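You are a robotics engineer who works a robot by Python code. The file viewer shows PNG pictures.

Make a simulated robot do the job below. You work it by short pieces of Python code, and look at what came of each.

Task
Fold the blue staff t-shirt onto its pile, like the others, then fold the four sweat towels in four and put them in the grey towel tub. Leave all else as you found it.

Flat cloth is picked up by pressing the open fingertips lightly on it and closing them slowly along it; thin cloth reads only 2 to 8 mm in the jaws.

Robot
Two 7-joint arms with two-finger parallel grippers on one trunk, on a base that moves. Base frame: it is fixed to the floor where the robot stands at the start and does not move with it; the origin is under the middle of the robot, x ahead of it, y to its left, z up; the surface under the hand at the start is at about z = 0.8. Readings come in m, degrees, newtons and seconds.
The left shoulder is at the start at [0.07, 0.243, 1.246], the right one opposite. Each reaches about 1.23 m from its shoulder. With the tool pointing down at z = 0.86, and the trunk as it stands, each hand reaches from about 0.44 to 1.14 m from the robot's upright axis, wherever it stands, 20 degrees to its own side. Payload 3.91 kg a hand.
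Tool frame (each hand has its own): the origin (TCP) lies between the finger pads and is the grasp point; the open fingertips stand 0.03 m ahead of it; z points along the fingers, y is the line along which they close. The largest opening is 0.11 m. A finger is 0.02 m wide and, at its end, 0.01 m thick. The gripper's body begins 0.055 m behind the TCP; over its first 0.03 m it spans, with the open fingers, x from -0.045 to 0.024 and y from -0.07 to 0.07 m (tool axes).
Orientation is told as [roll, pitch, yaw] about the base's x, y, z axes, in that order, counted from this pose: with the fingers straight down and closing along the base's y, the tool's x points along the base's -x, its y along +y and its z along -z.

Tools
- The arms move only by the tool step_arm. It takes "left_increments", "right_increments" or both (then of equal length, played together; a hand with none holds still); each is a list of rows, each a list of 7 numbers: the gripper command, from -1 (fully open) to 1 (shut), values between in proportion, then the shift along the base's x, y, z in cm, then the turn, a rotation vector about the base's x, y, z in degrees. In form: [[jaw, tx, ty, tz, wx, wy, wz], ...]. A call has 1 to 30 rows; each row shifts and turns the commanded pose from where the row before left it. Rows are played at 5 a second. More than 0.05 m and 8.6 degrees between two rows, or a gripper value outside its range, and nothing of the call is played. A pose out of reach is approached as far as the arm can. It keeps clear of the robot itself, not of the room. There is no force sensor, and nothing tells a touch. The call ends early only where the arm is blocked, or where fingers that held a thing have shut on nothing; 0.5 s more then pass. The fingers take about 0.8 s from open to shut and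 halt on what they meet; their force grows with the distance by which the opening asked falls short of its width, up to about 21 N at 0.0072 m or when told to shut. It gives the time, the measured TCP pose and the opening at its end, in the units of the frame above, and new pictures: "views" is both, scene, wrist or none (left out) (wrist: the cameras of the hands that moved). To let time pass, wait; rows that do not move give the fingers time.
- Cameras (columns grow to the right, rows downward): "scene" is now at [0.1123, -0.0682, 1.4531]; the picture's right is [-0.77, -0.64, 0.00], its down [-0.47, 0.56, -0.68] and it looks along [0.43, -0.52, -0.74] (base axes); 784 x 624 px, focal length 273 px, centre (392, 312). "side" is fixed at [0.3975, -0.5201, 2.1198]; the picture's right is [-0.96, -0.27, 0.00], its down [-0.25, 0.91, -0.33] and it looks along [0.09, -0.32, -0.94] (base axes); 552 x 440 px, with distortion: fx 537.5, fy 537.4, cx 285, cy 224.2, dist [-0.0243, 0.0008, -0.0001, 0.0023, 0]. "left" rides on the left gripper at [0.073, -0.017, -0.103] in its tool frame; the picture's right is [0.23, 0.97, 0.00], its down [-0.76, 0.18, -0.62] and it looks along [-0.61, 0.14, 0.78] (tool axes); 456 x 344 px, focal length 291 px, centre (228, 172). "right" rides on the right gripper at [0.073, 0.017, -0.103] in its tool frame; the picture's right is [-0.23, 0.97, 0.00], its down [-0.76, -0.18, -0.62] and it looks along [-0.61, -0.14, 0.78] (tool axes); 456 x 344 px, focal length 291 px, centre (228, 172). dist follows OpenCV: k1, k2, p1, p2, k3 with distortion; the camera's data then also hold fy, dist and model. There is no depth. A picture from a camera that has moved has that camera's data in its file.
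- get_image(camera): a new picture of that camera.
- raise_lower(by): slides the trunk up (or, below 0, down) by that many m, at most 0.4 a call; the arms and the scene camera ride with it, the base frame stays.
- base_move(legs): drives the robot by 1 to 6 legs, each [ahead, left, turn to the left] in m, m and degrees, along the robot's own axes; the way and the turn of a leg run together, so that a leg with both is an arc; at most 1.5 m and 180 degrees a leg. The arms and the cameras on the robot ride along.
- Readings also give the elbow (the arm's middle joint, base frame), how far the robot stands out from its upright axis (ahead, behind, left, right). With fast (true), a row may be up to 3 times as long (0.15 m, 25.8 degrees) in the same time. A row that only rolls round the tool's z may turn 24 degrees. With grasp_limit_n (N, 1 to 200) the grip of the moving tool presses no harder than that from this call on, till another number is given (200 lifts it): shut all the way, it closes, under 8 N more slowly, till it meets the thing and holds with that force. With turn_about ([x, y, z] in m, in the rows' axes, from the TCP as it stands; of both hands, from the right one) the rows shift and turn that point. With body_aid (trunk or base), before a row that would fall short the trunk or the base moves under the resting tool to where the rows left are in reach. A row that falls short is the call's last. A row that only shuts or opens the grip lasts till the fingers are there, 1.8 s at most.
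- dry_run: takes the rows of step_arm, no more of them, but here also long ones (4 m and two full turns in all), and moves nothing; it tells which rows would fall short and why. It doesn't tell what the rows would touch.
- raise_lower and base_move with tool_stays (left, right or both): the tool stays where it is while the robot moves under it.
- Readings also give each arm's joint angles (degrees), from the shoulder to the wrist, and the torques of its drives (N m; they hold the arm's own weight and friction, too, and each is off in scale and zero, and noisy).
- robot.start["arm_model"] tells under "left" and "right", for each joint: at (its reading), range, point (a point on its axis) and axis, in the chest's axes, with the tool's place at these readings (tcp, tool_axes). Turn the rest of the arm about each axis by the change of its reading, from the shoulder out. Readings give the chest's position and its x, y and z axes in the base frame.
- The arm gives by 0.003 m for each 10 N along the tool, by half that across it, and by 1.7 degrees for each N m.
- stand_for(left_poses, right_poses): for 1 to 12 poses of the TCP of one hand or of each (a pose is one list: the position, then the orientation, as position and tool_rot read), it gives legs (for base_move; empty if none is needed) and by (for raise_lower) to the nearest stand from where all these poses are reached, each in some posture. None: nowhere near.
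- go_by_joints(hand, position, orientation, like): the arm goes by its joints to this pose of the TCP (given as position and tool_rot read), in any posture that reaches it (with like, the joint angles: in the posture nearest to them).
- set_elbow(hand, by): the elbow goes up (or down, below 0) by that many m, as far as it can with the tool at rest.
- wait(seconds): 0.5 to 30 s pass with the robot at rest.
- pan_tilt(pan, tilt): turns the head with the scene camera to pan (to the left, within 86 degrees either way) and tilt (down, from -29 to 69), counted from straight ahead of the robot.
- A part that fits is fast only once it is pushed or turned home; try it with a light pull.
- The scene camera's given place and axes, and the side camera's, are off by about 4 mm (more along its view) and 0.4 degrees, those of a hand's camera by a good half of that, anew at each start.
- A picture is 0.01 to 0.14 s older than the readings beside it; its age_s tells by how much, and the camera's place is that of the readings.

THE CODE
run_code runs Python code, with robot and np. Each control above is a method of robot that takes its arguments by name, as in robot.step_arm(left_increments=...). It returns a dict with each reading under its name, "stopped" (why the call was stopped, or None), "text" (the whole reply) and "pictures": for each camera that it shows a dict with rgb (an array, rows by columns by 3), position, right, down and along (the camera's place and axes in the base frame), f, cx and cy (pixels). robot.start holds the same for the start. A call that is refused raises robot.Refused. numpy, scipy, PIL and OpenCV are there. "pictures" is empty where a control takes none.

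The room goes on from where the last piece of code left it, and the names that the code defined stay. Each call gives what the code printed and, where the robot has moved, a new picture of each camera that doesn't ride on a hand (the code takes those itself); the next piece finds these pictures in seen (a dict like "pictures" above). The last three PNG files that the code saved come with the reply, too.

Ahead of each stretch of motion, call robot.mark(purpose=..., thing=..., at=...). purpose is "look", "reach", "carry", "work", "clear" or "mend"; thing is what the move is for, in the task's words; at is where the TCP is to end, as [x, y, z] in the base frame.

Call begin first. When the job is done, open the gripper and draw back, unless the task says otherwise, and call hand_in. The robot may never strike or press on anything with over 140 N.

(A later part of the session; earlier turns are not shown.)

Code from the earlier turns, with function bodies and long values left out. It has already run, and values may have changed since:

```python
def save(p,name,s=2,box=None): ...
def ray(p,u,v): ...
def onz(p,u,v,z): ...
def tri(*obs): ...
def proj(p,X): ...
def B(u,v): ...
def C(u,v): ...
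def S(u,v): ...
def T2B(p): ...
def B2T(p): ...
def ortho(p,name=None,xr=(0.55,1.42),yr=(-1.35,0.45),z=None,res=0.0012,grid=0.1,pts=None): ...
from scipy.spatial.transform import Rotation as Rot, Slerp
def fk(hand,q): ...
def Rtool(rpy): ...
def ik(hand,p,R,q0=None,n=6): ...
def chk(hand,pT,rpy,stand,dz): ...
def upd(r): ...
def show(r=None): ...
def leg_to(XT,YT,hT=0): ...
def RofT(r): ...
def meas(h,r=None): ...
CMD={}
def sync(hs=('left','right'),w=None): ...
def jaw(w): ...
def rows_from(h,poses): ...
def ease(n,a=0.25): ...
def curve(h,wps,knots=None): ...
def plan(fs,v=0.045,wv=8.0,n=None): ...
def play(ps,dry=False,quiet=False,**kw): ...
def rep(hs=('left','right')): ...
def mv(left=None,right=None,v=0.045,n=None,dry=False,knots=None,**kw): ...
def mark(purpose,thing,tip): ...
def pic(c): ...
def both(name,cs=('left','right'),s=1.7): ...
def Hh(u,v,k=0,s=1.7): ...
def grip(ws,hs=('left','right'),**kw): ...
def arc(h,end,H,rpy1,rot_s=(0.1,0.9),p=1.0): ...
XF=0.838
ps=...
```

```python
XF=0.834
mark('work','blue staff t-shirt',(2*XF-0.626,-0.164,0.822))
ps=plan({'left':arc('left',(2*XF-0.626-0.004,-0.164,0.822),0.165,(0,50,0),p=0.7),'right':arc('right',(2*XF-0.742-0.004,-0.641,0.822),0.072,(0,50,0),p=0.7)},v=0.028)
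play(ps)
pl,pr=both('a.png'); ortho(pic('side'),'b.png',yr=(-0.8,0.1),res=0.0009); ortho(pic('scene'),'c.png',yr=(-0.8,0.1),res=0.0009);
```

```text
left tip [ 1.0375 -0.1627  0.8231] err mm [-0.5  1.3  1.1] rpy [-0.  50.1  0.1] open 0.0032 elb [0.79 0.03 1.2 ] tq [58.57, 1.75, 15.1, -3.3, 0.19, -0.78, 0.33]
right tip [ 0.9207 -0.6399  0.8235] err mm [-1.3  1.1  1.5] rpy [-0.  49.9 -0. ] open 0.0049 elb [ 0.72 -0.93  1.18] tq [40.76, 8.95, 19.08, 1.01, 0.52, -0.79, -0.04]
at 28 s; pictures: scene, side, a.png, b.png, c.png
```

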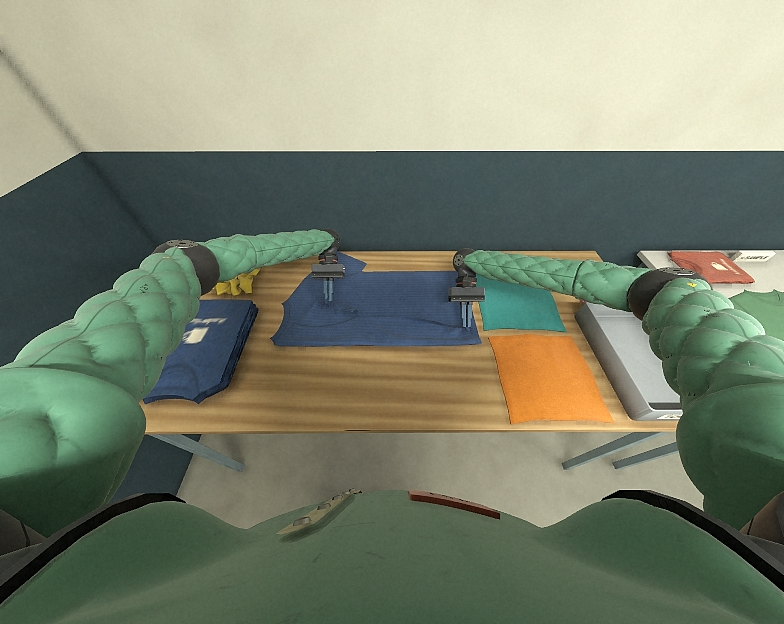

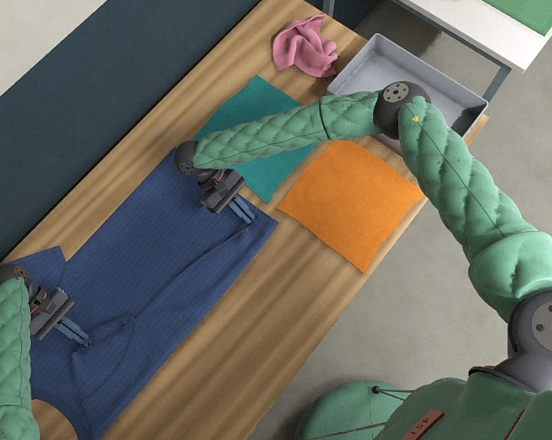

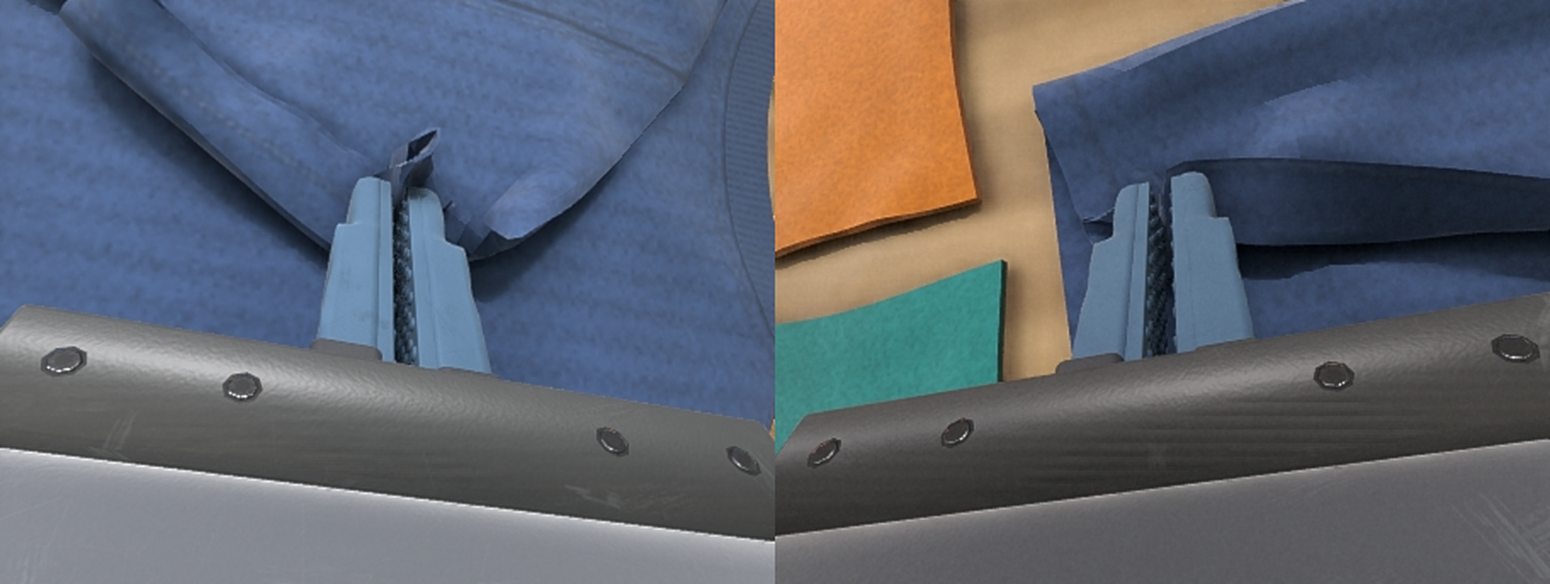

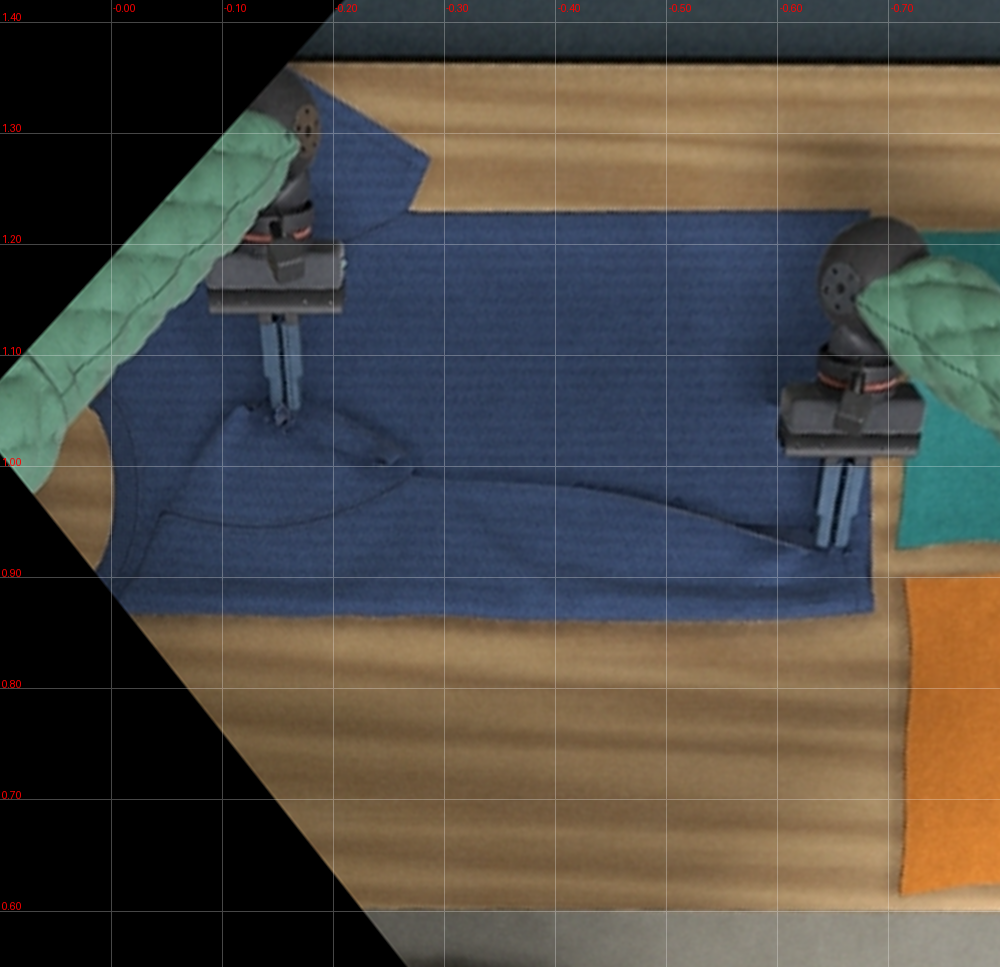

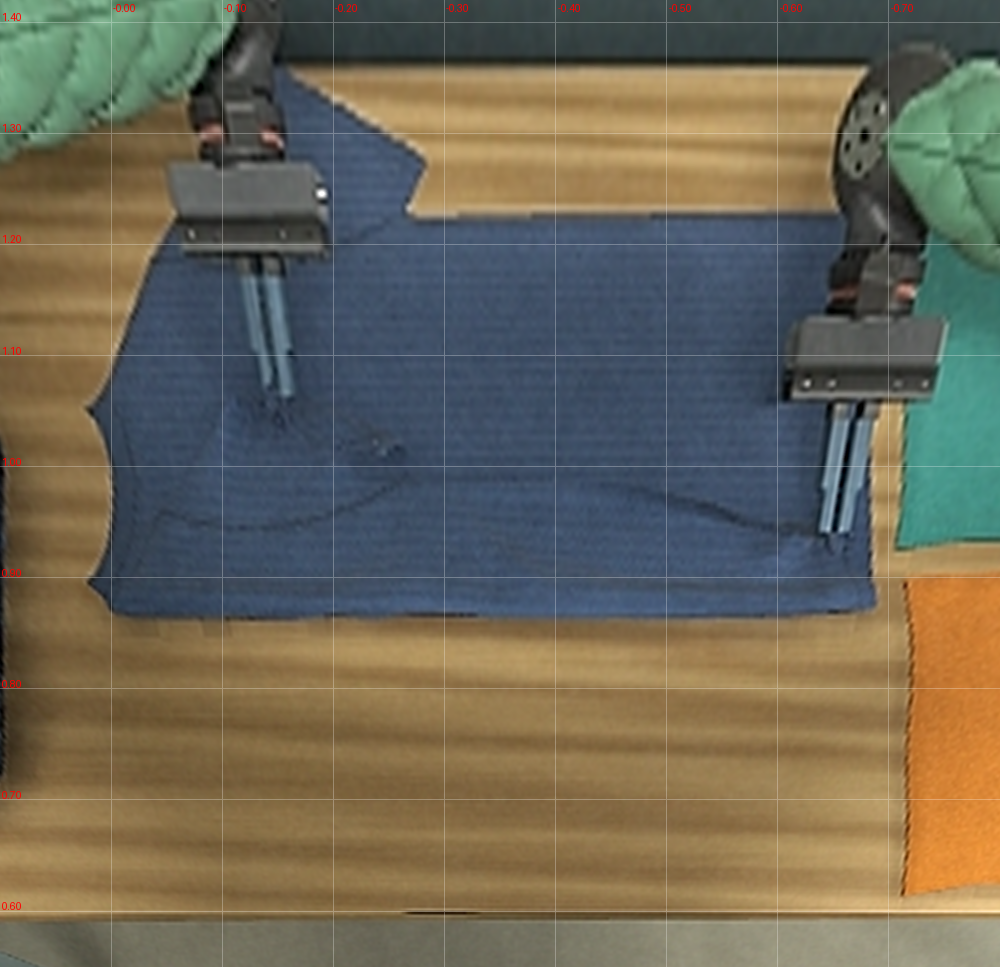

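```python
mark('mend','blue staff t-shirt',(0.86,-0.164,0.965))
mv([((0.975,-0.164,0.915),(0,50,0),None),((0.865,-0.164,0.965),(0,45,0),None)],[((0.88,-0.641,0.855),(0,50,0),None),((0.825,-0.641,0.868),(0,45,0),None)],v=0.025,knots=[0,.5,1])
pl,pr=both('a.png'); ortho(pic('side'),'b.png',yr=(-0.8,0.1),res=0.0009); ortho(pic('scene'),'c.png',yr=(-0.8,0.1),res=0.0009);
```

```text
left tip [ 0.8644 -0.1622  0.9662] err mm [-0.6  1.8  1.2] rpy [-0.1 45.2 -0. ] open 0.0032 elb [0.71 0.21 1.28] tq [47.85, 1.62, 20.54, 1.35, 0.33, -0.74, 0.24]
right tip [ 0.8235 -0.6396  0.8698] err mm [-1.5  1.4  1.8] rpy [-0.1 45.2 -0.1] open 0.0049 elb [ 0.67 -1.    1.2 ] tq [34.79, 9.24, 19.65, 1.96, 0.69, -0.68, 0.03]
at 31 s; pictures: scene, side, a.png, b.png, c.png
```

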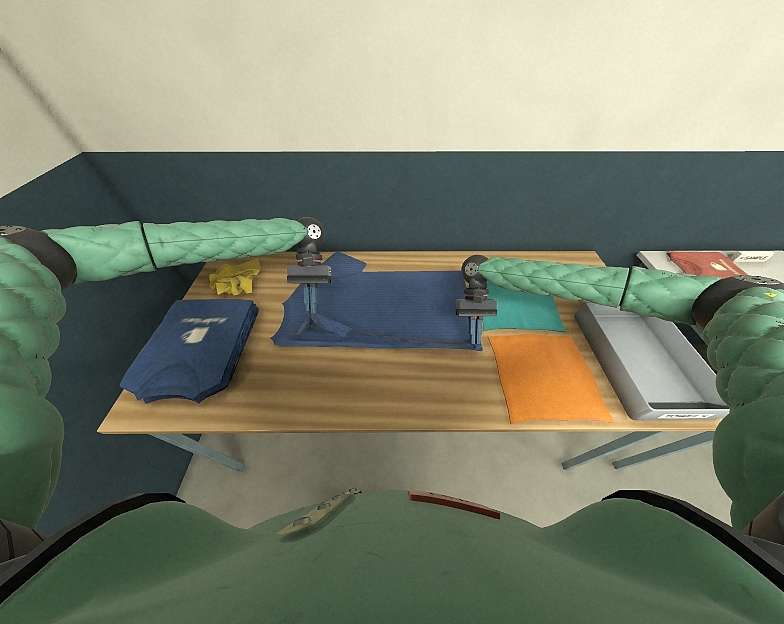

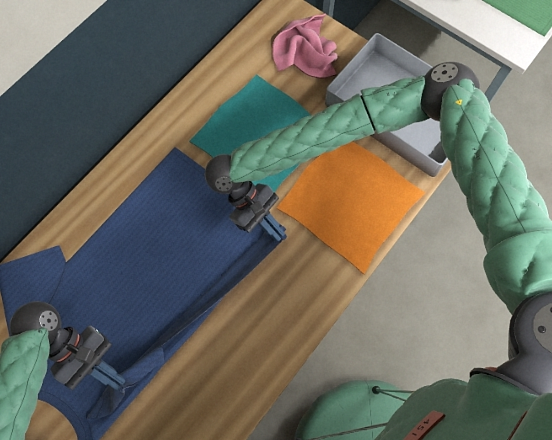

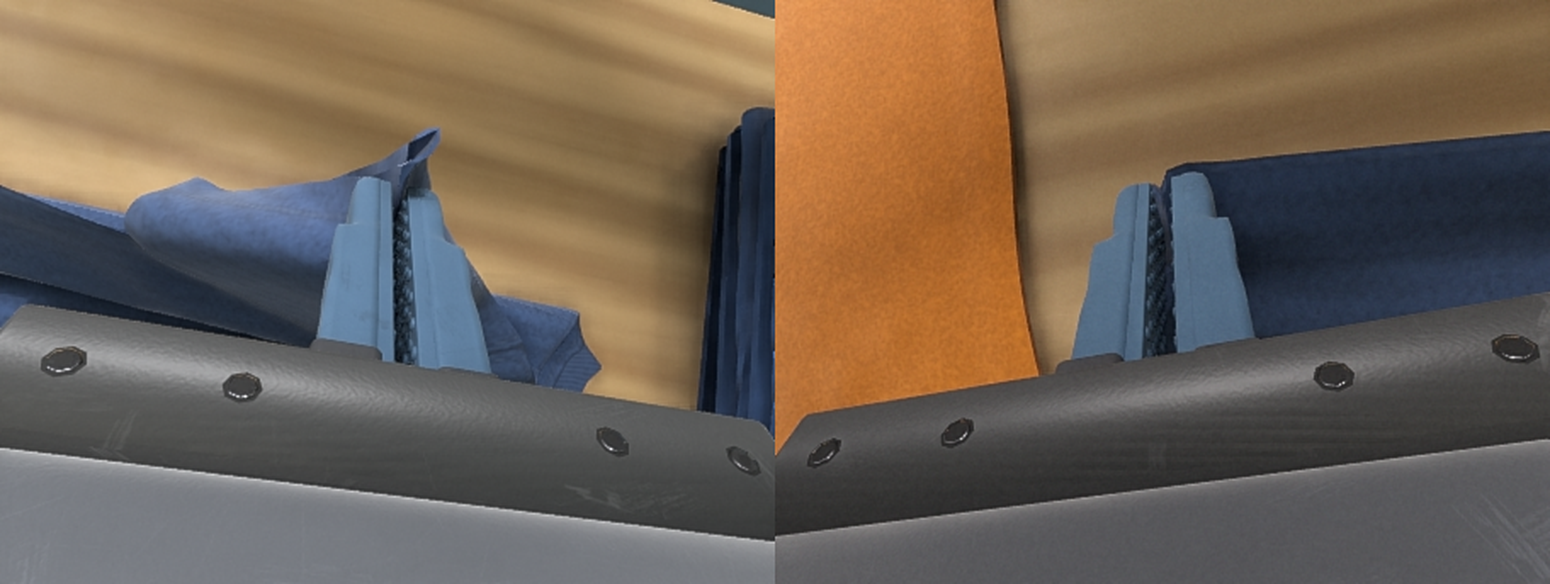

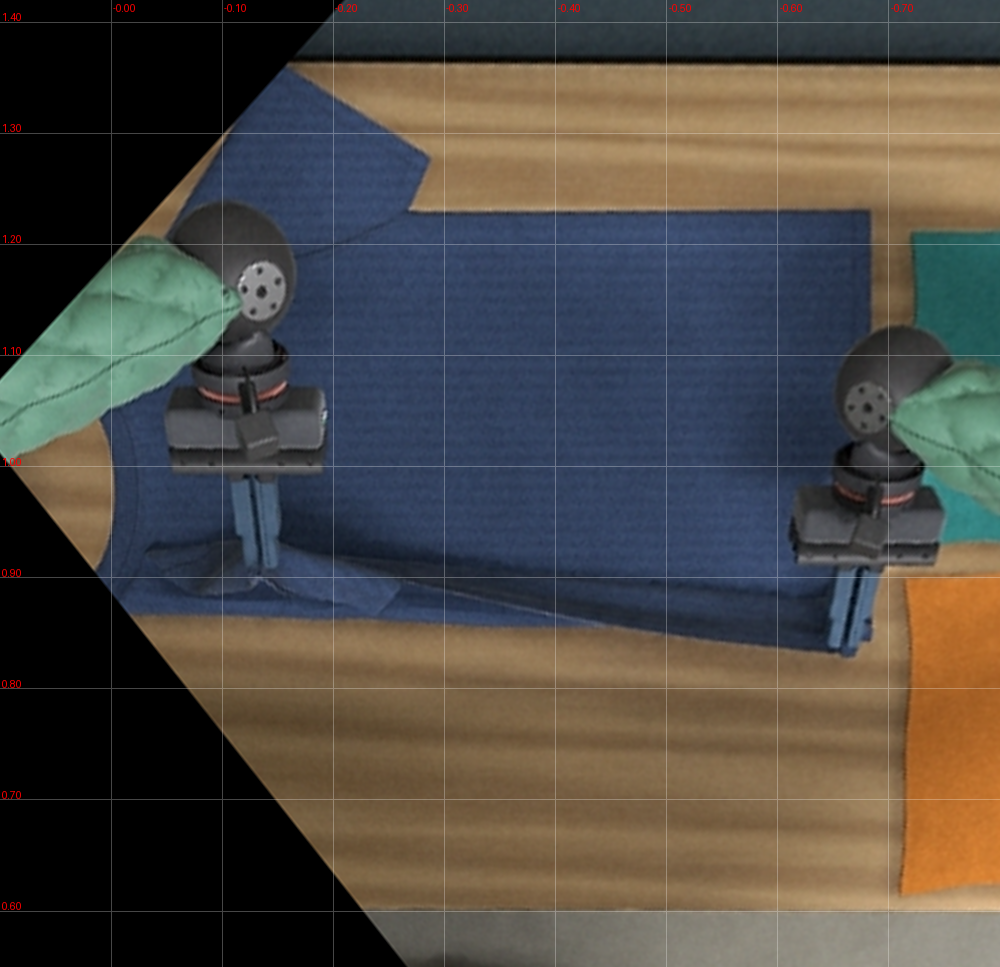

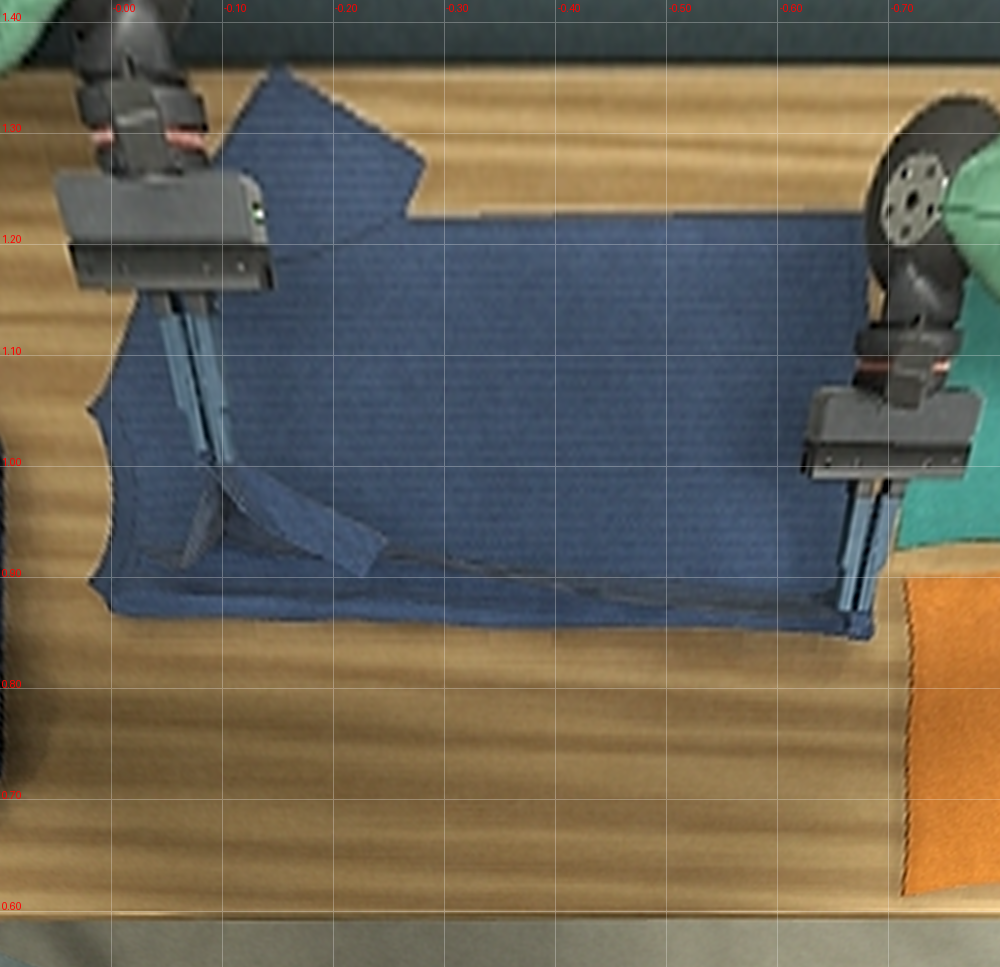

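```python
mark('mend','blue staff t-shirt',(1.02,-0.164,0.822))
Z=0.802
mv([((0.80,-0.164,Z+0.185),(0,30,0),None),((0.765,-0.164,Z+0.175),(0,20,0),None)],[((0.80,-0.641,Z+0.066),(0,30,0),None),((0.778,-0.641,Z+0.06),(0,20,0),None)],v=0.025,knots=[0,.6,1],quiet=True)
ortho(pic('scene'),'a.png',yr=(-0.8,0.1),res=0.0009);ortho(pic('side'),'b.png',yr=(-0.8,0.1),res=0.0009);
```

```text
at 34 s; pictures: scene, side, a.png, b.png
```

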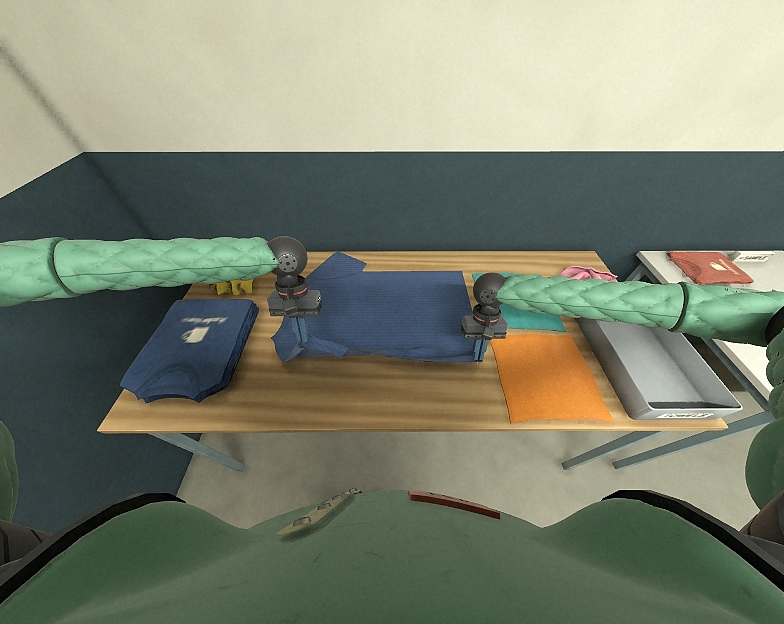

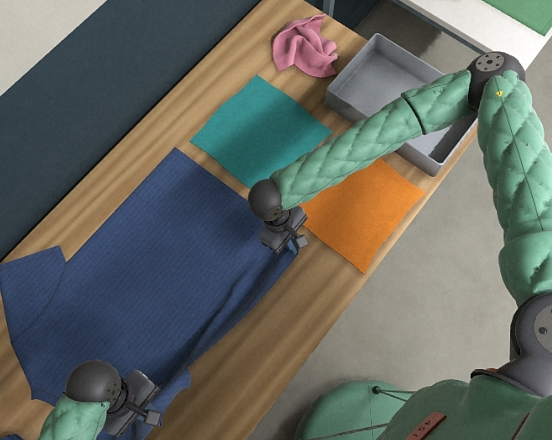

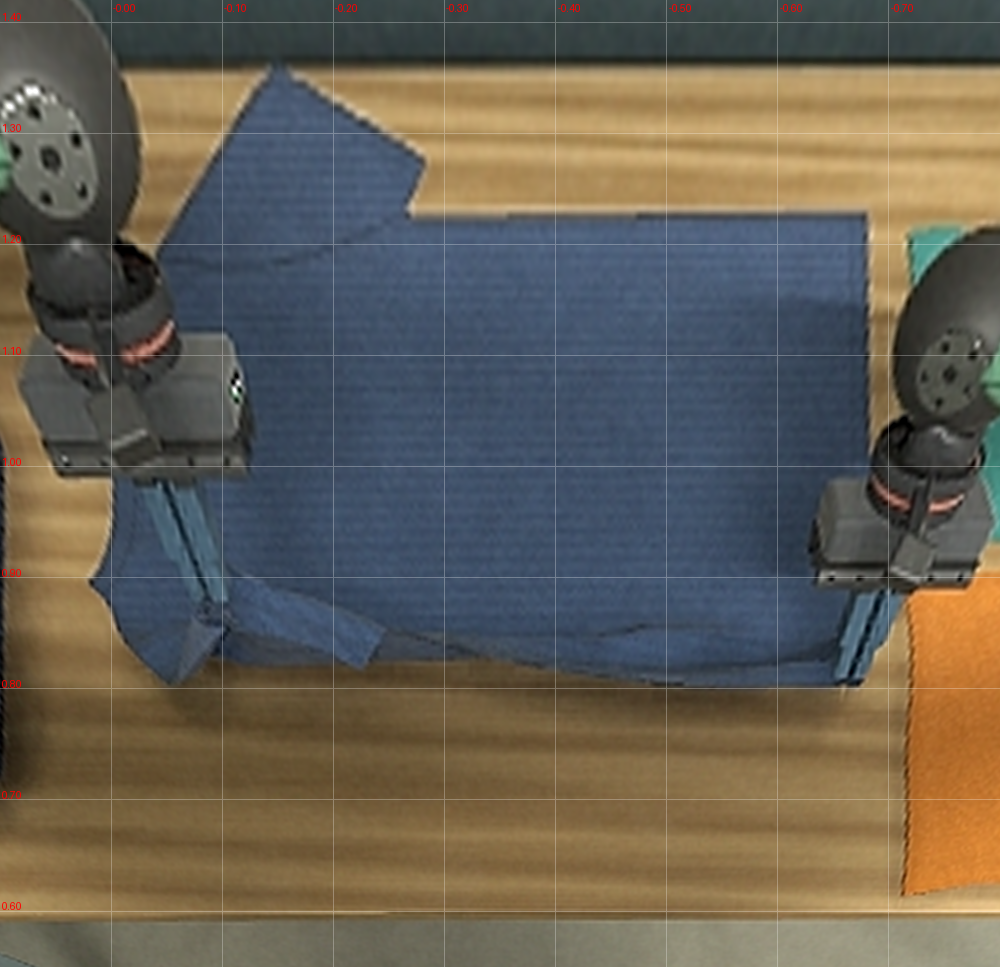

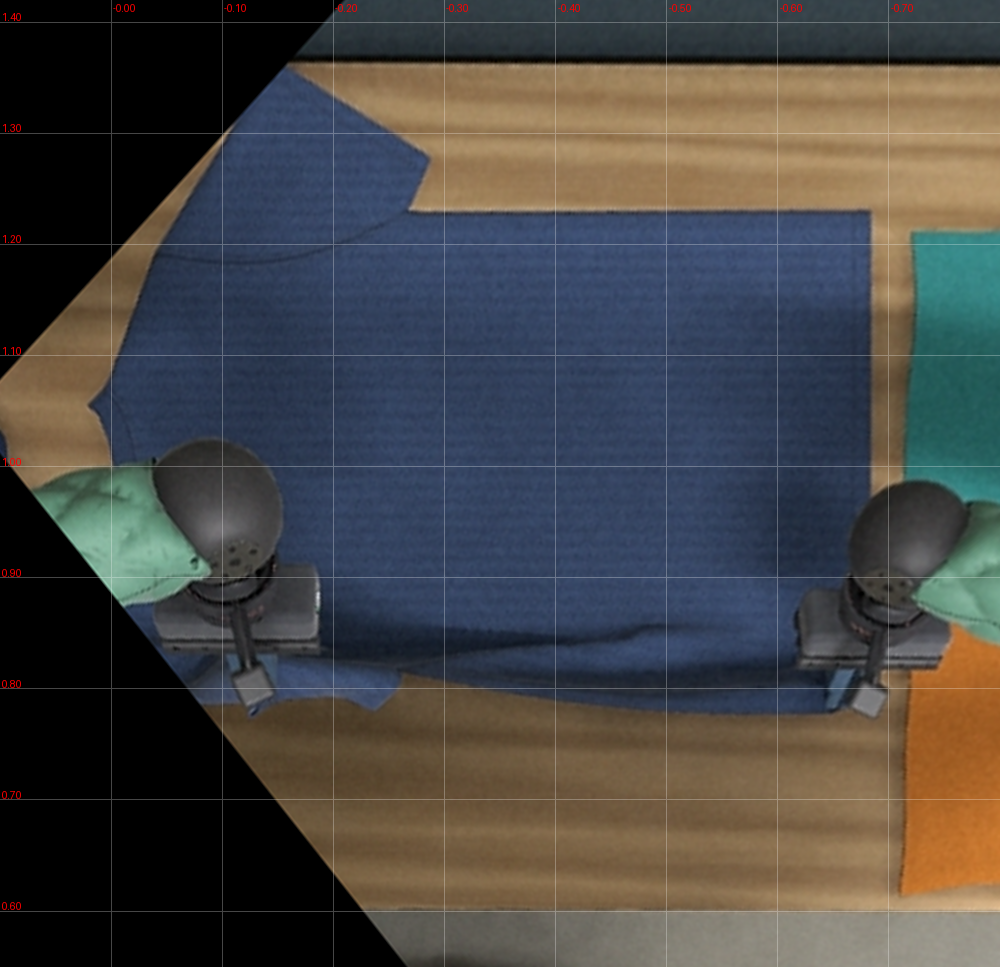

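```python
mark('work','blue staff t-shirt',(1.02,-0.164,0.822))
mv([((0.85,-0.164,Z+0.185),(0,40,0),None),((0.935,-0.164,Z+0.105),(0,52,0),None),((1.022,-0.164,Z+0.02),(0,58,0),None)],
   [((0.822,-0.641,Z+0.066),(0,40,0),None),((0.85,-0.641,Z+0.045),(0,52,0),None),((0.878,-0.641,Z+0.02),(0,58,0),None)],v=0.028,knots=[0,.28,.64,1])
pl,pr=both('a.png'); ortho(pic('side'),'b.png',yr=(-0.8,0.1),res=0.0009); ortho(pic('scene'),'c.png',yr=(-0.8,0.1),res=0.0009);
```

```text
left tip [ 1.0208 -0.1626  0.8239] err mm [-1.2  1.4  1.9] rpy [-0.1 57.8  0. ] open 0.0032 elb [0.79 0.01 1.19] tq [61.08, 1.88, 13.48, -4.27, 0.04, -0.83, 0.47]
right tip [ 0.8759 -0.6398  0.8241] err mm [-2.1  1.2  2.1] rpy [-0.2 57.9 -0.1] open 0.0032 elb [ 0.72 -0.93  1.18] tq [39.61, 7.39, 19.55, 0.47, 0.58, -0.76, -0.28]
at 38 s; pictures: scene, side, a.png, b.png, c.png
```

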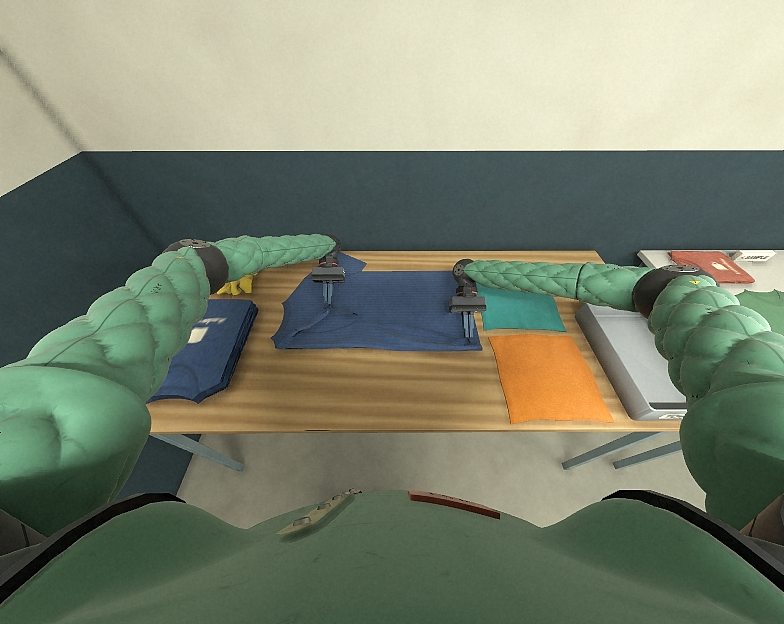

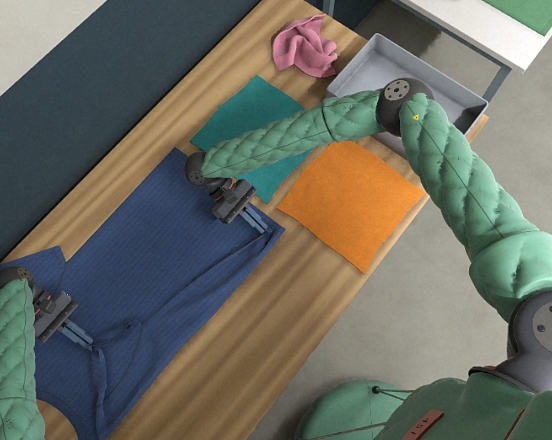

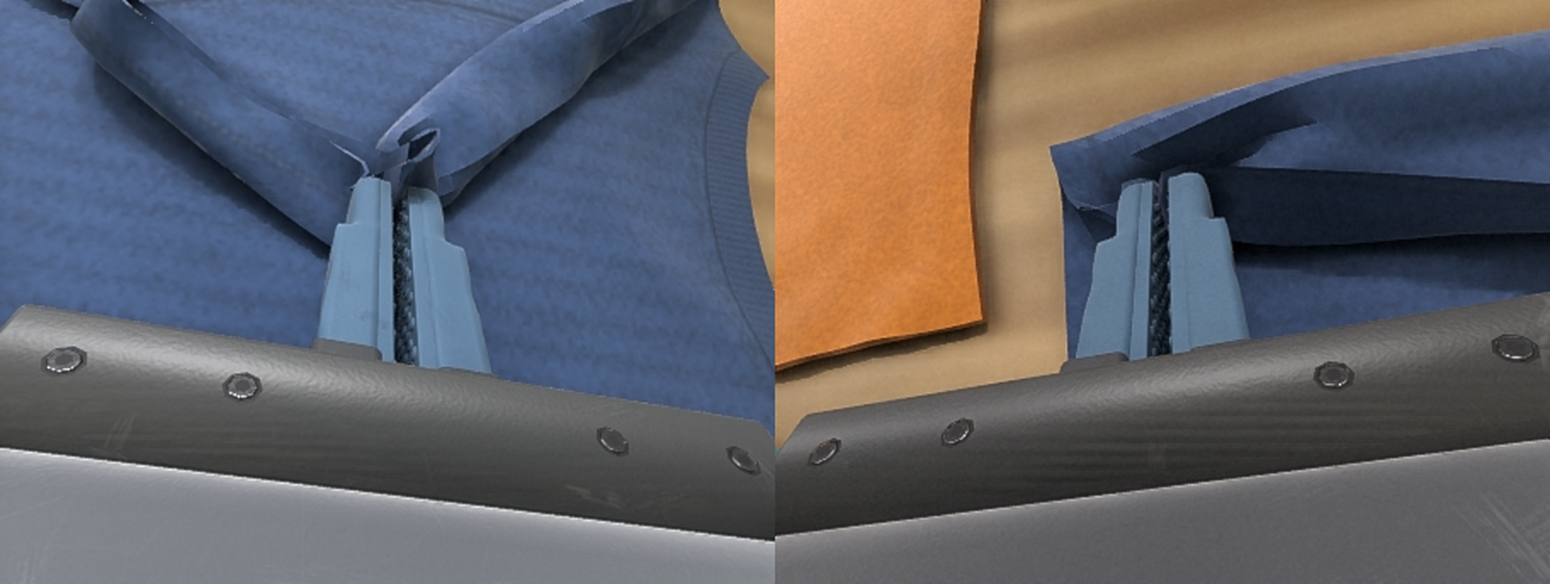

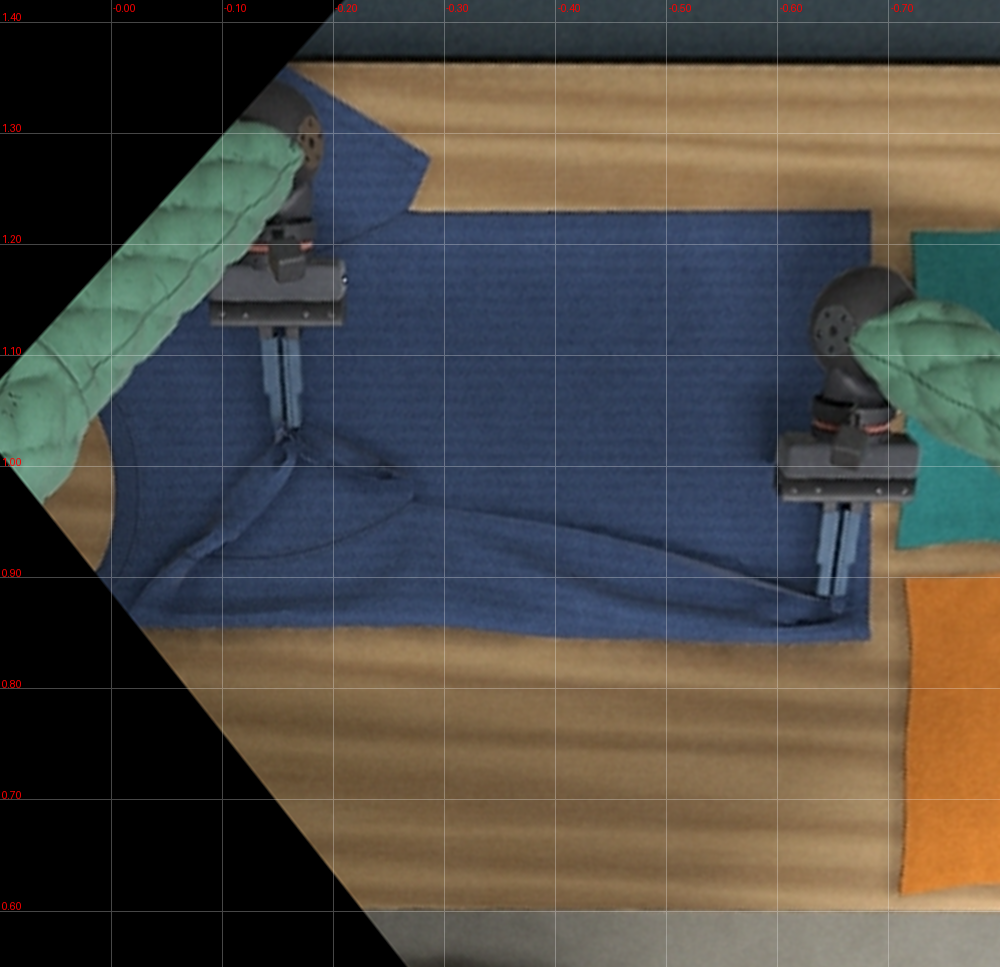

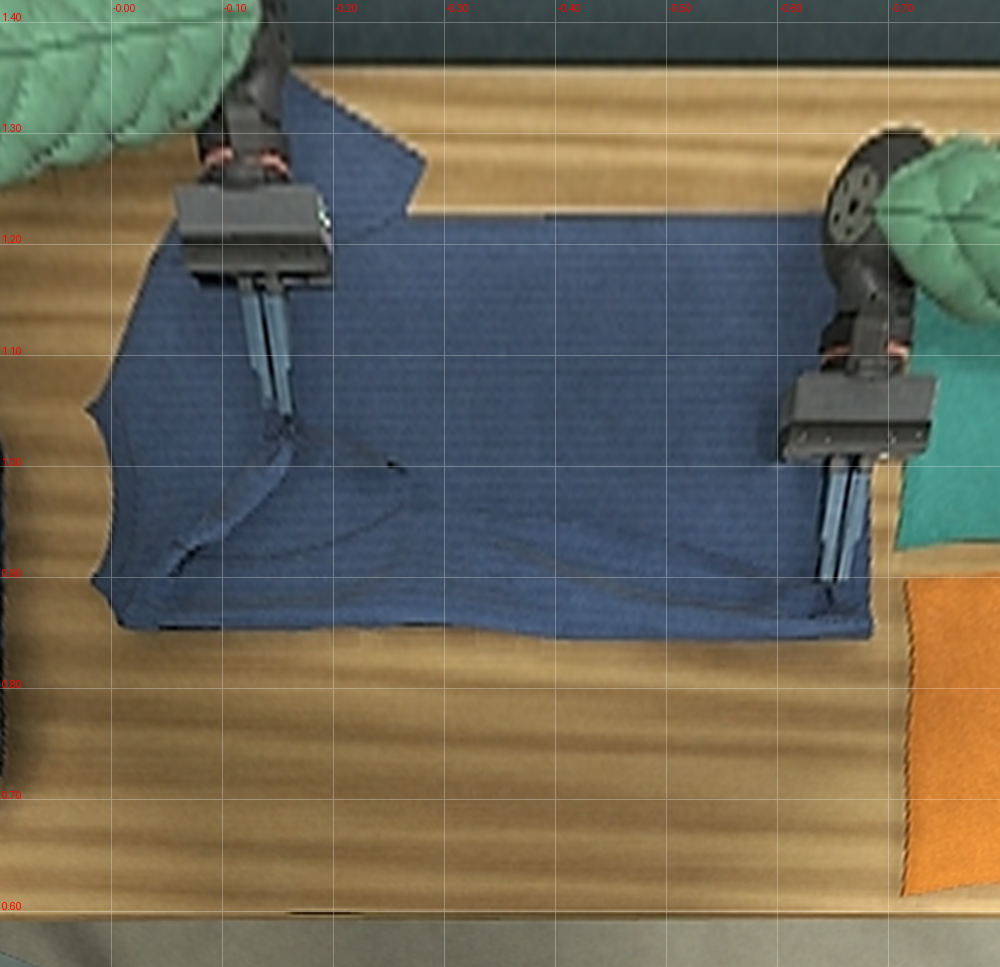

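```python
mv([((1.036,-0.162,Z+0.014),None,None)],[((0.915,-0.645,Z+0.014),None,None)],n=3,quiet=True)
mark('clear','blue staff t-shirt',(1.12,-0.164,0.90))
grip([0.036],quiet=True)
mv([((1.075,-0.162,Z+0.04),(0,50,0),None),((1.15,-0.162,Z+0.11),(0,15,0),None)],[((0.955,-0.645,Z+0.04),(0,50,0),None),((1.07,-0.65,Z+0.11),(0,20,0),None)],v=0.035)
pl,pr=both('a.png'); ortho(pic('side'),'b.png',yr=(-0.8,0.1),res=0.0009); ortho(pic('scene'),'c.png',yr=(-0.8,0.1),res=0.0009);
```

```text
left tip [ 1.1491 -0.16    0.9127] err mm [-0.9  2.   0.7] rpy [-0.3 15.2 -0.1] open 0.0362 elb [0.79 0.09 1.31] tq [60.61, -0.29, 18.55, -4.47, -0.09, -0.47, 0.27]
right tip [ 1.0685 -0.649   0.9146] err mm [-1.5  1.   2.6] rpy [-0.2 20.1 -0.3] open 0.036 elb [ 0.75 -0.93  1.29] tq [44.15, 1.75, 20.78, -0.68, 0.16, -0.31, -0.07]
at 41 s; pictures: scene, side, a.png, b.png, c.png
```

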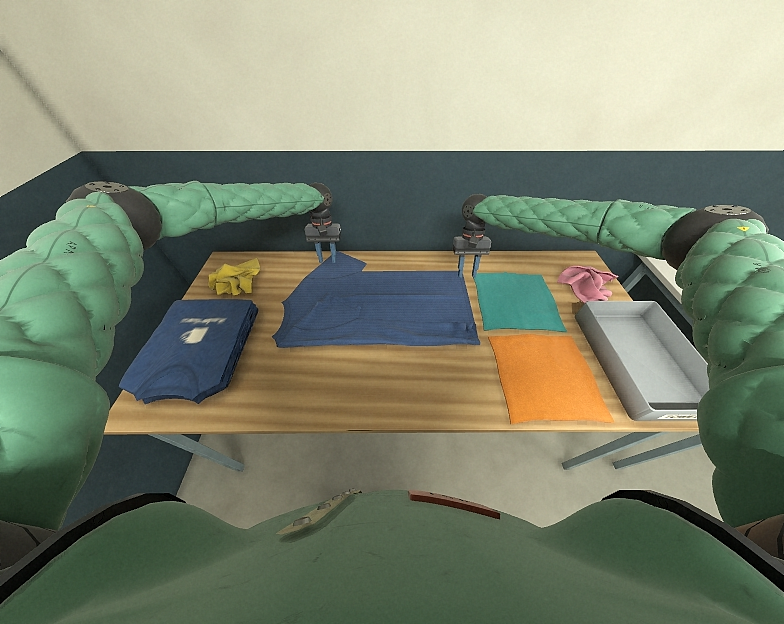

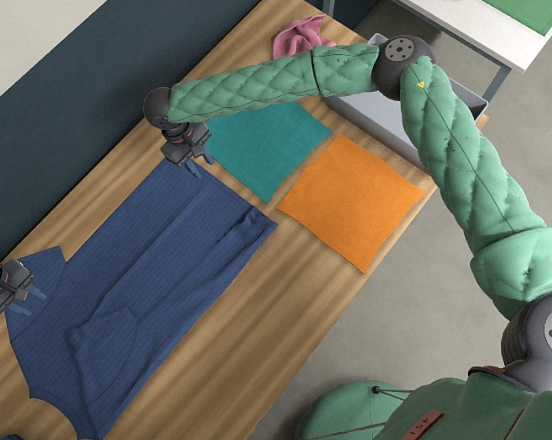

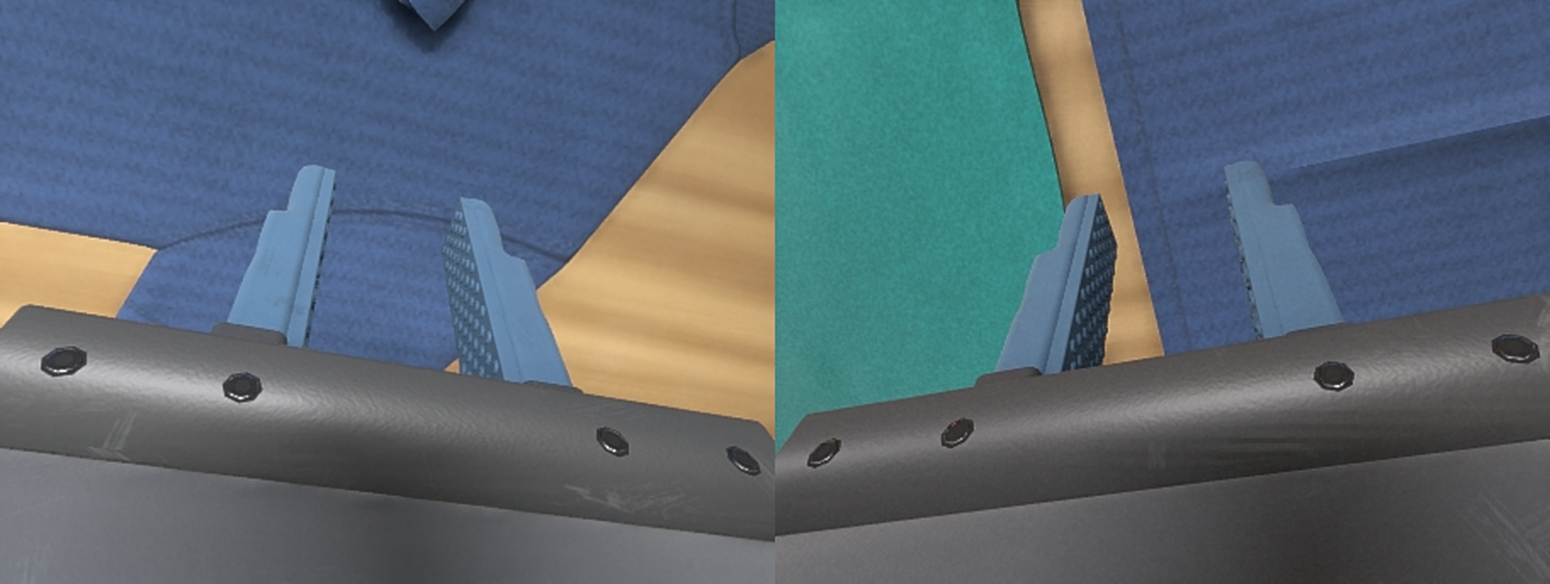

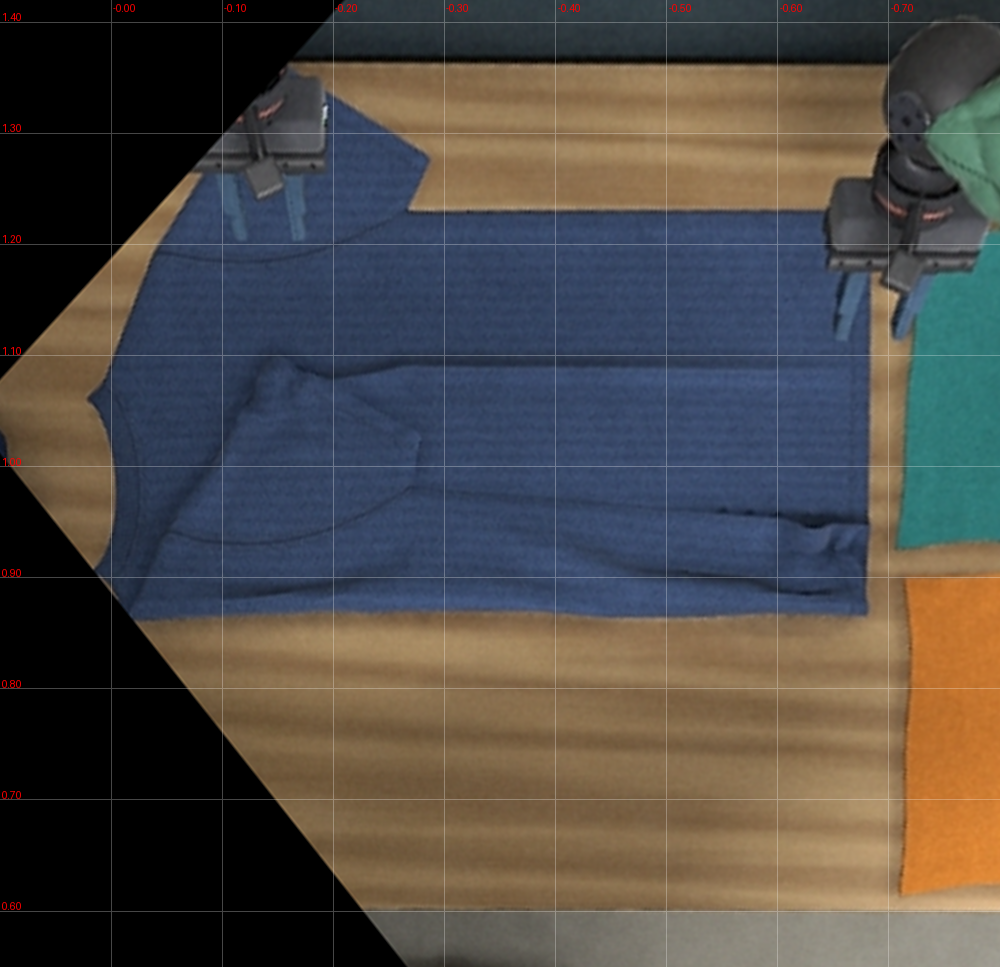

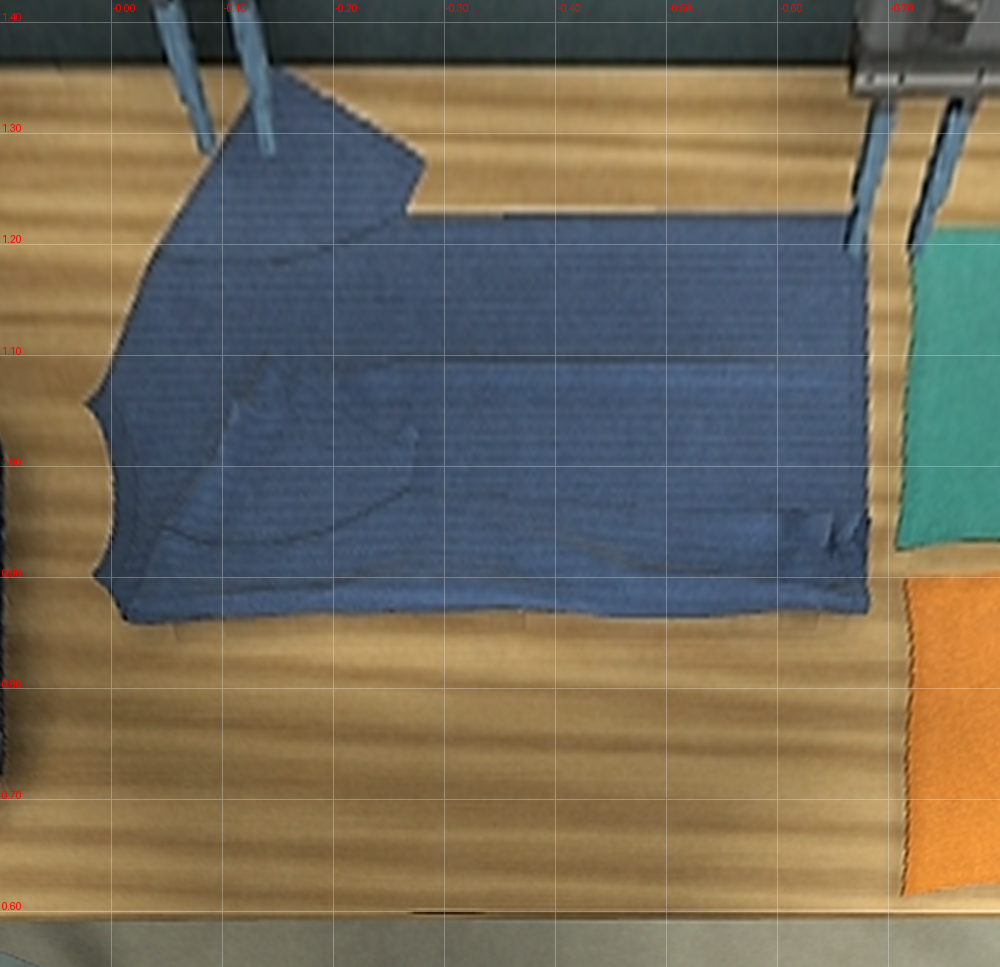

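```python
LW=[((1.29,-0.163,0.875),(0,-12,0),None),((1.332,-0.163,0.822),(0,-16,0),None)]
RW=[((1.18,-0.652,0.875),(0,4,0),None),((1.214,-0.652,0.822),(0,0,0),None)]
r=mv(LW,RW,dry=True)
if 'every row' in r['text']:
    mark('reach','blue staff t-shirt',(1.332,-0.163,0.802))
    mv(LW,RW,v=0.035)
    pl,pr=both('a.png')
    save(np.hstack([ortho(pl,xr=(1.22,1.40),yr=(-0.3,-0.05),res=0.0004),ortho(pr,xr=(1.12,1.30),yr=(-0.78,-0.53),res=0.0004)]),'b.png',1)
```

```text
dry 6 every row is in reach
left tip [ 1.3294 -0.1608  0.8231] err mm [-2.6  2.2  1.1] rpy [ -0.3 -15.7  -0.2] open 0.0362 elb [ 0.81 -0.01  1.23] tq [65.22, 0.77, 12.42, -6.16, 0.0, 0.33, 0.28]
right tip [ 1.2124 -0.6511  0.8246] err mm [-1.6  0.9  2.6] rpy [ 0.1  0.  -0.2] open 0.036 elb [ 0.78 -0.86  1.24] tq [48.43, 3.06, 17.73, -1.88, -0.24, -0.12, 0.0]
at 44 s; pictures: scene, side, a.png, b.png
```

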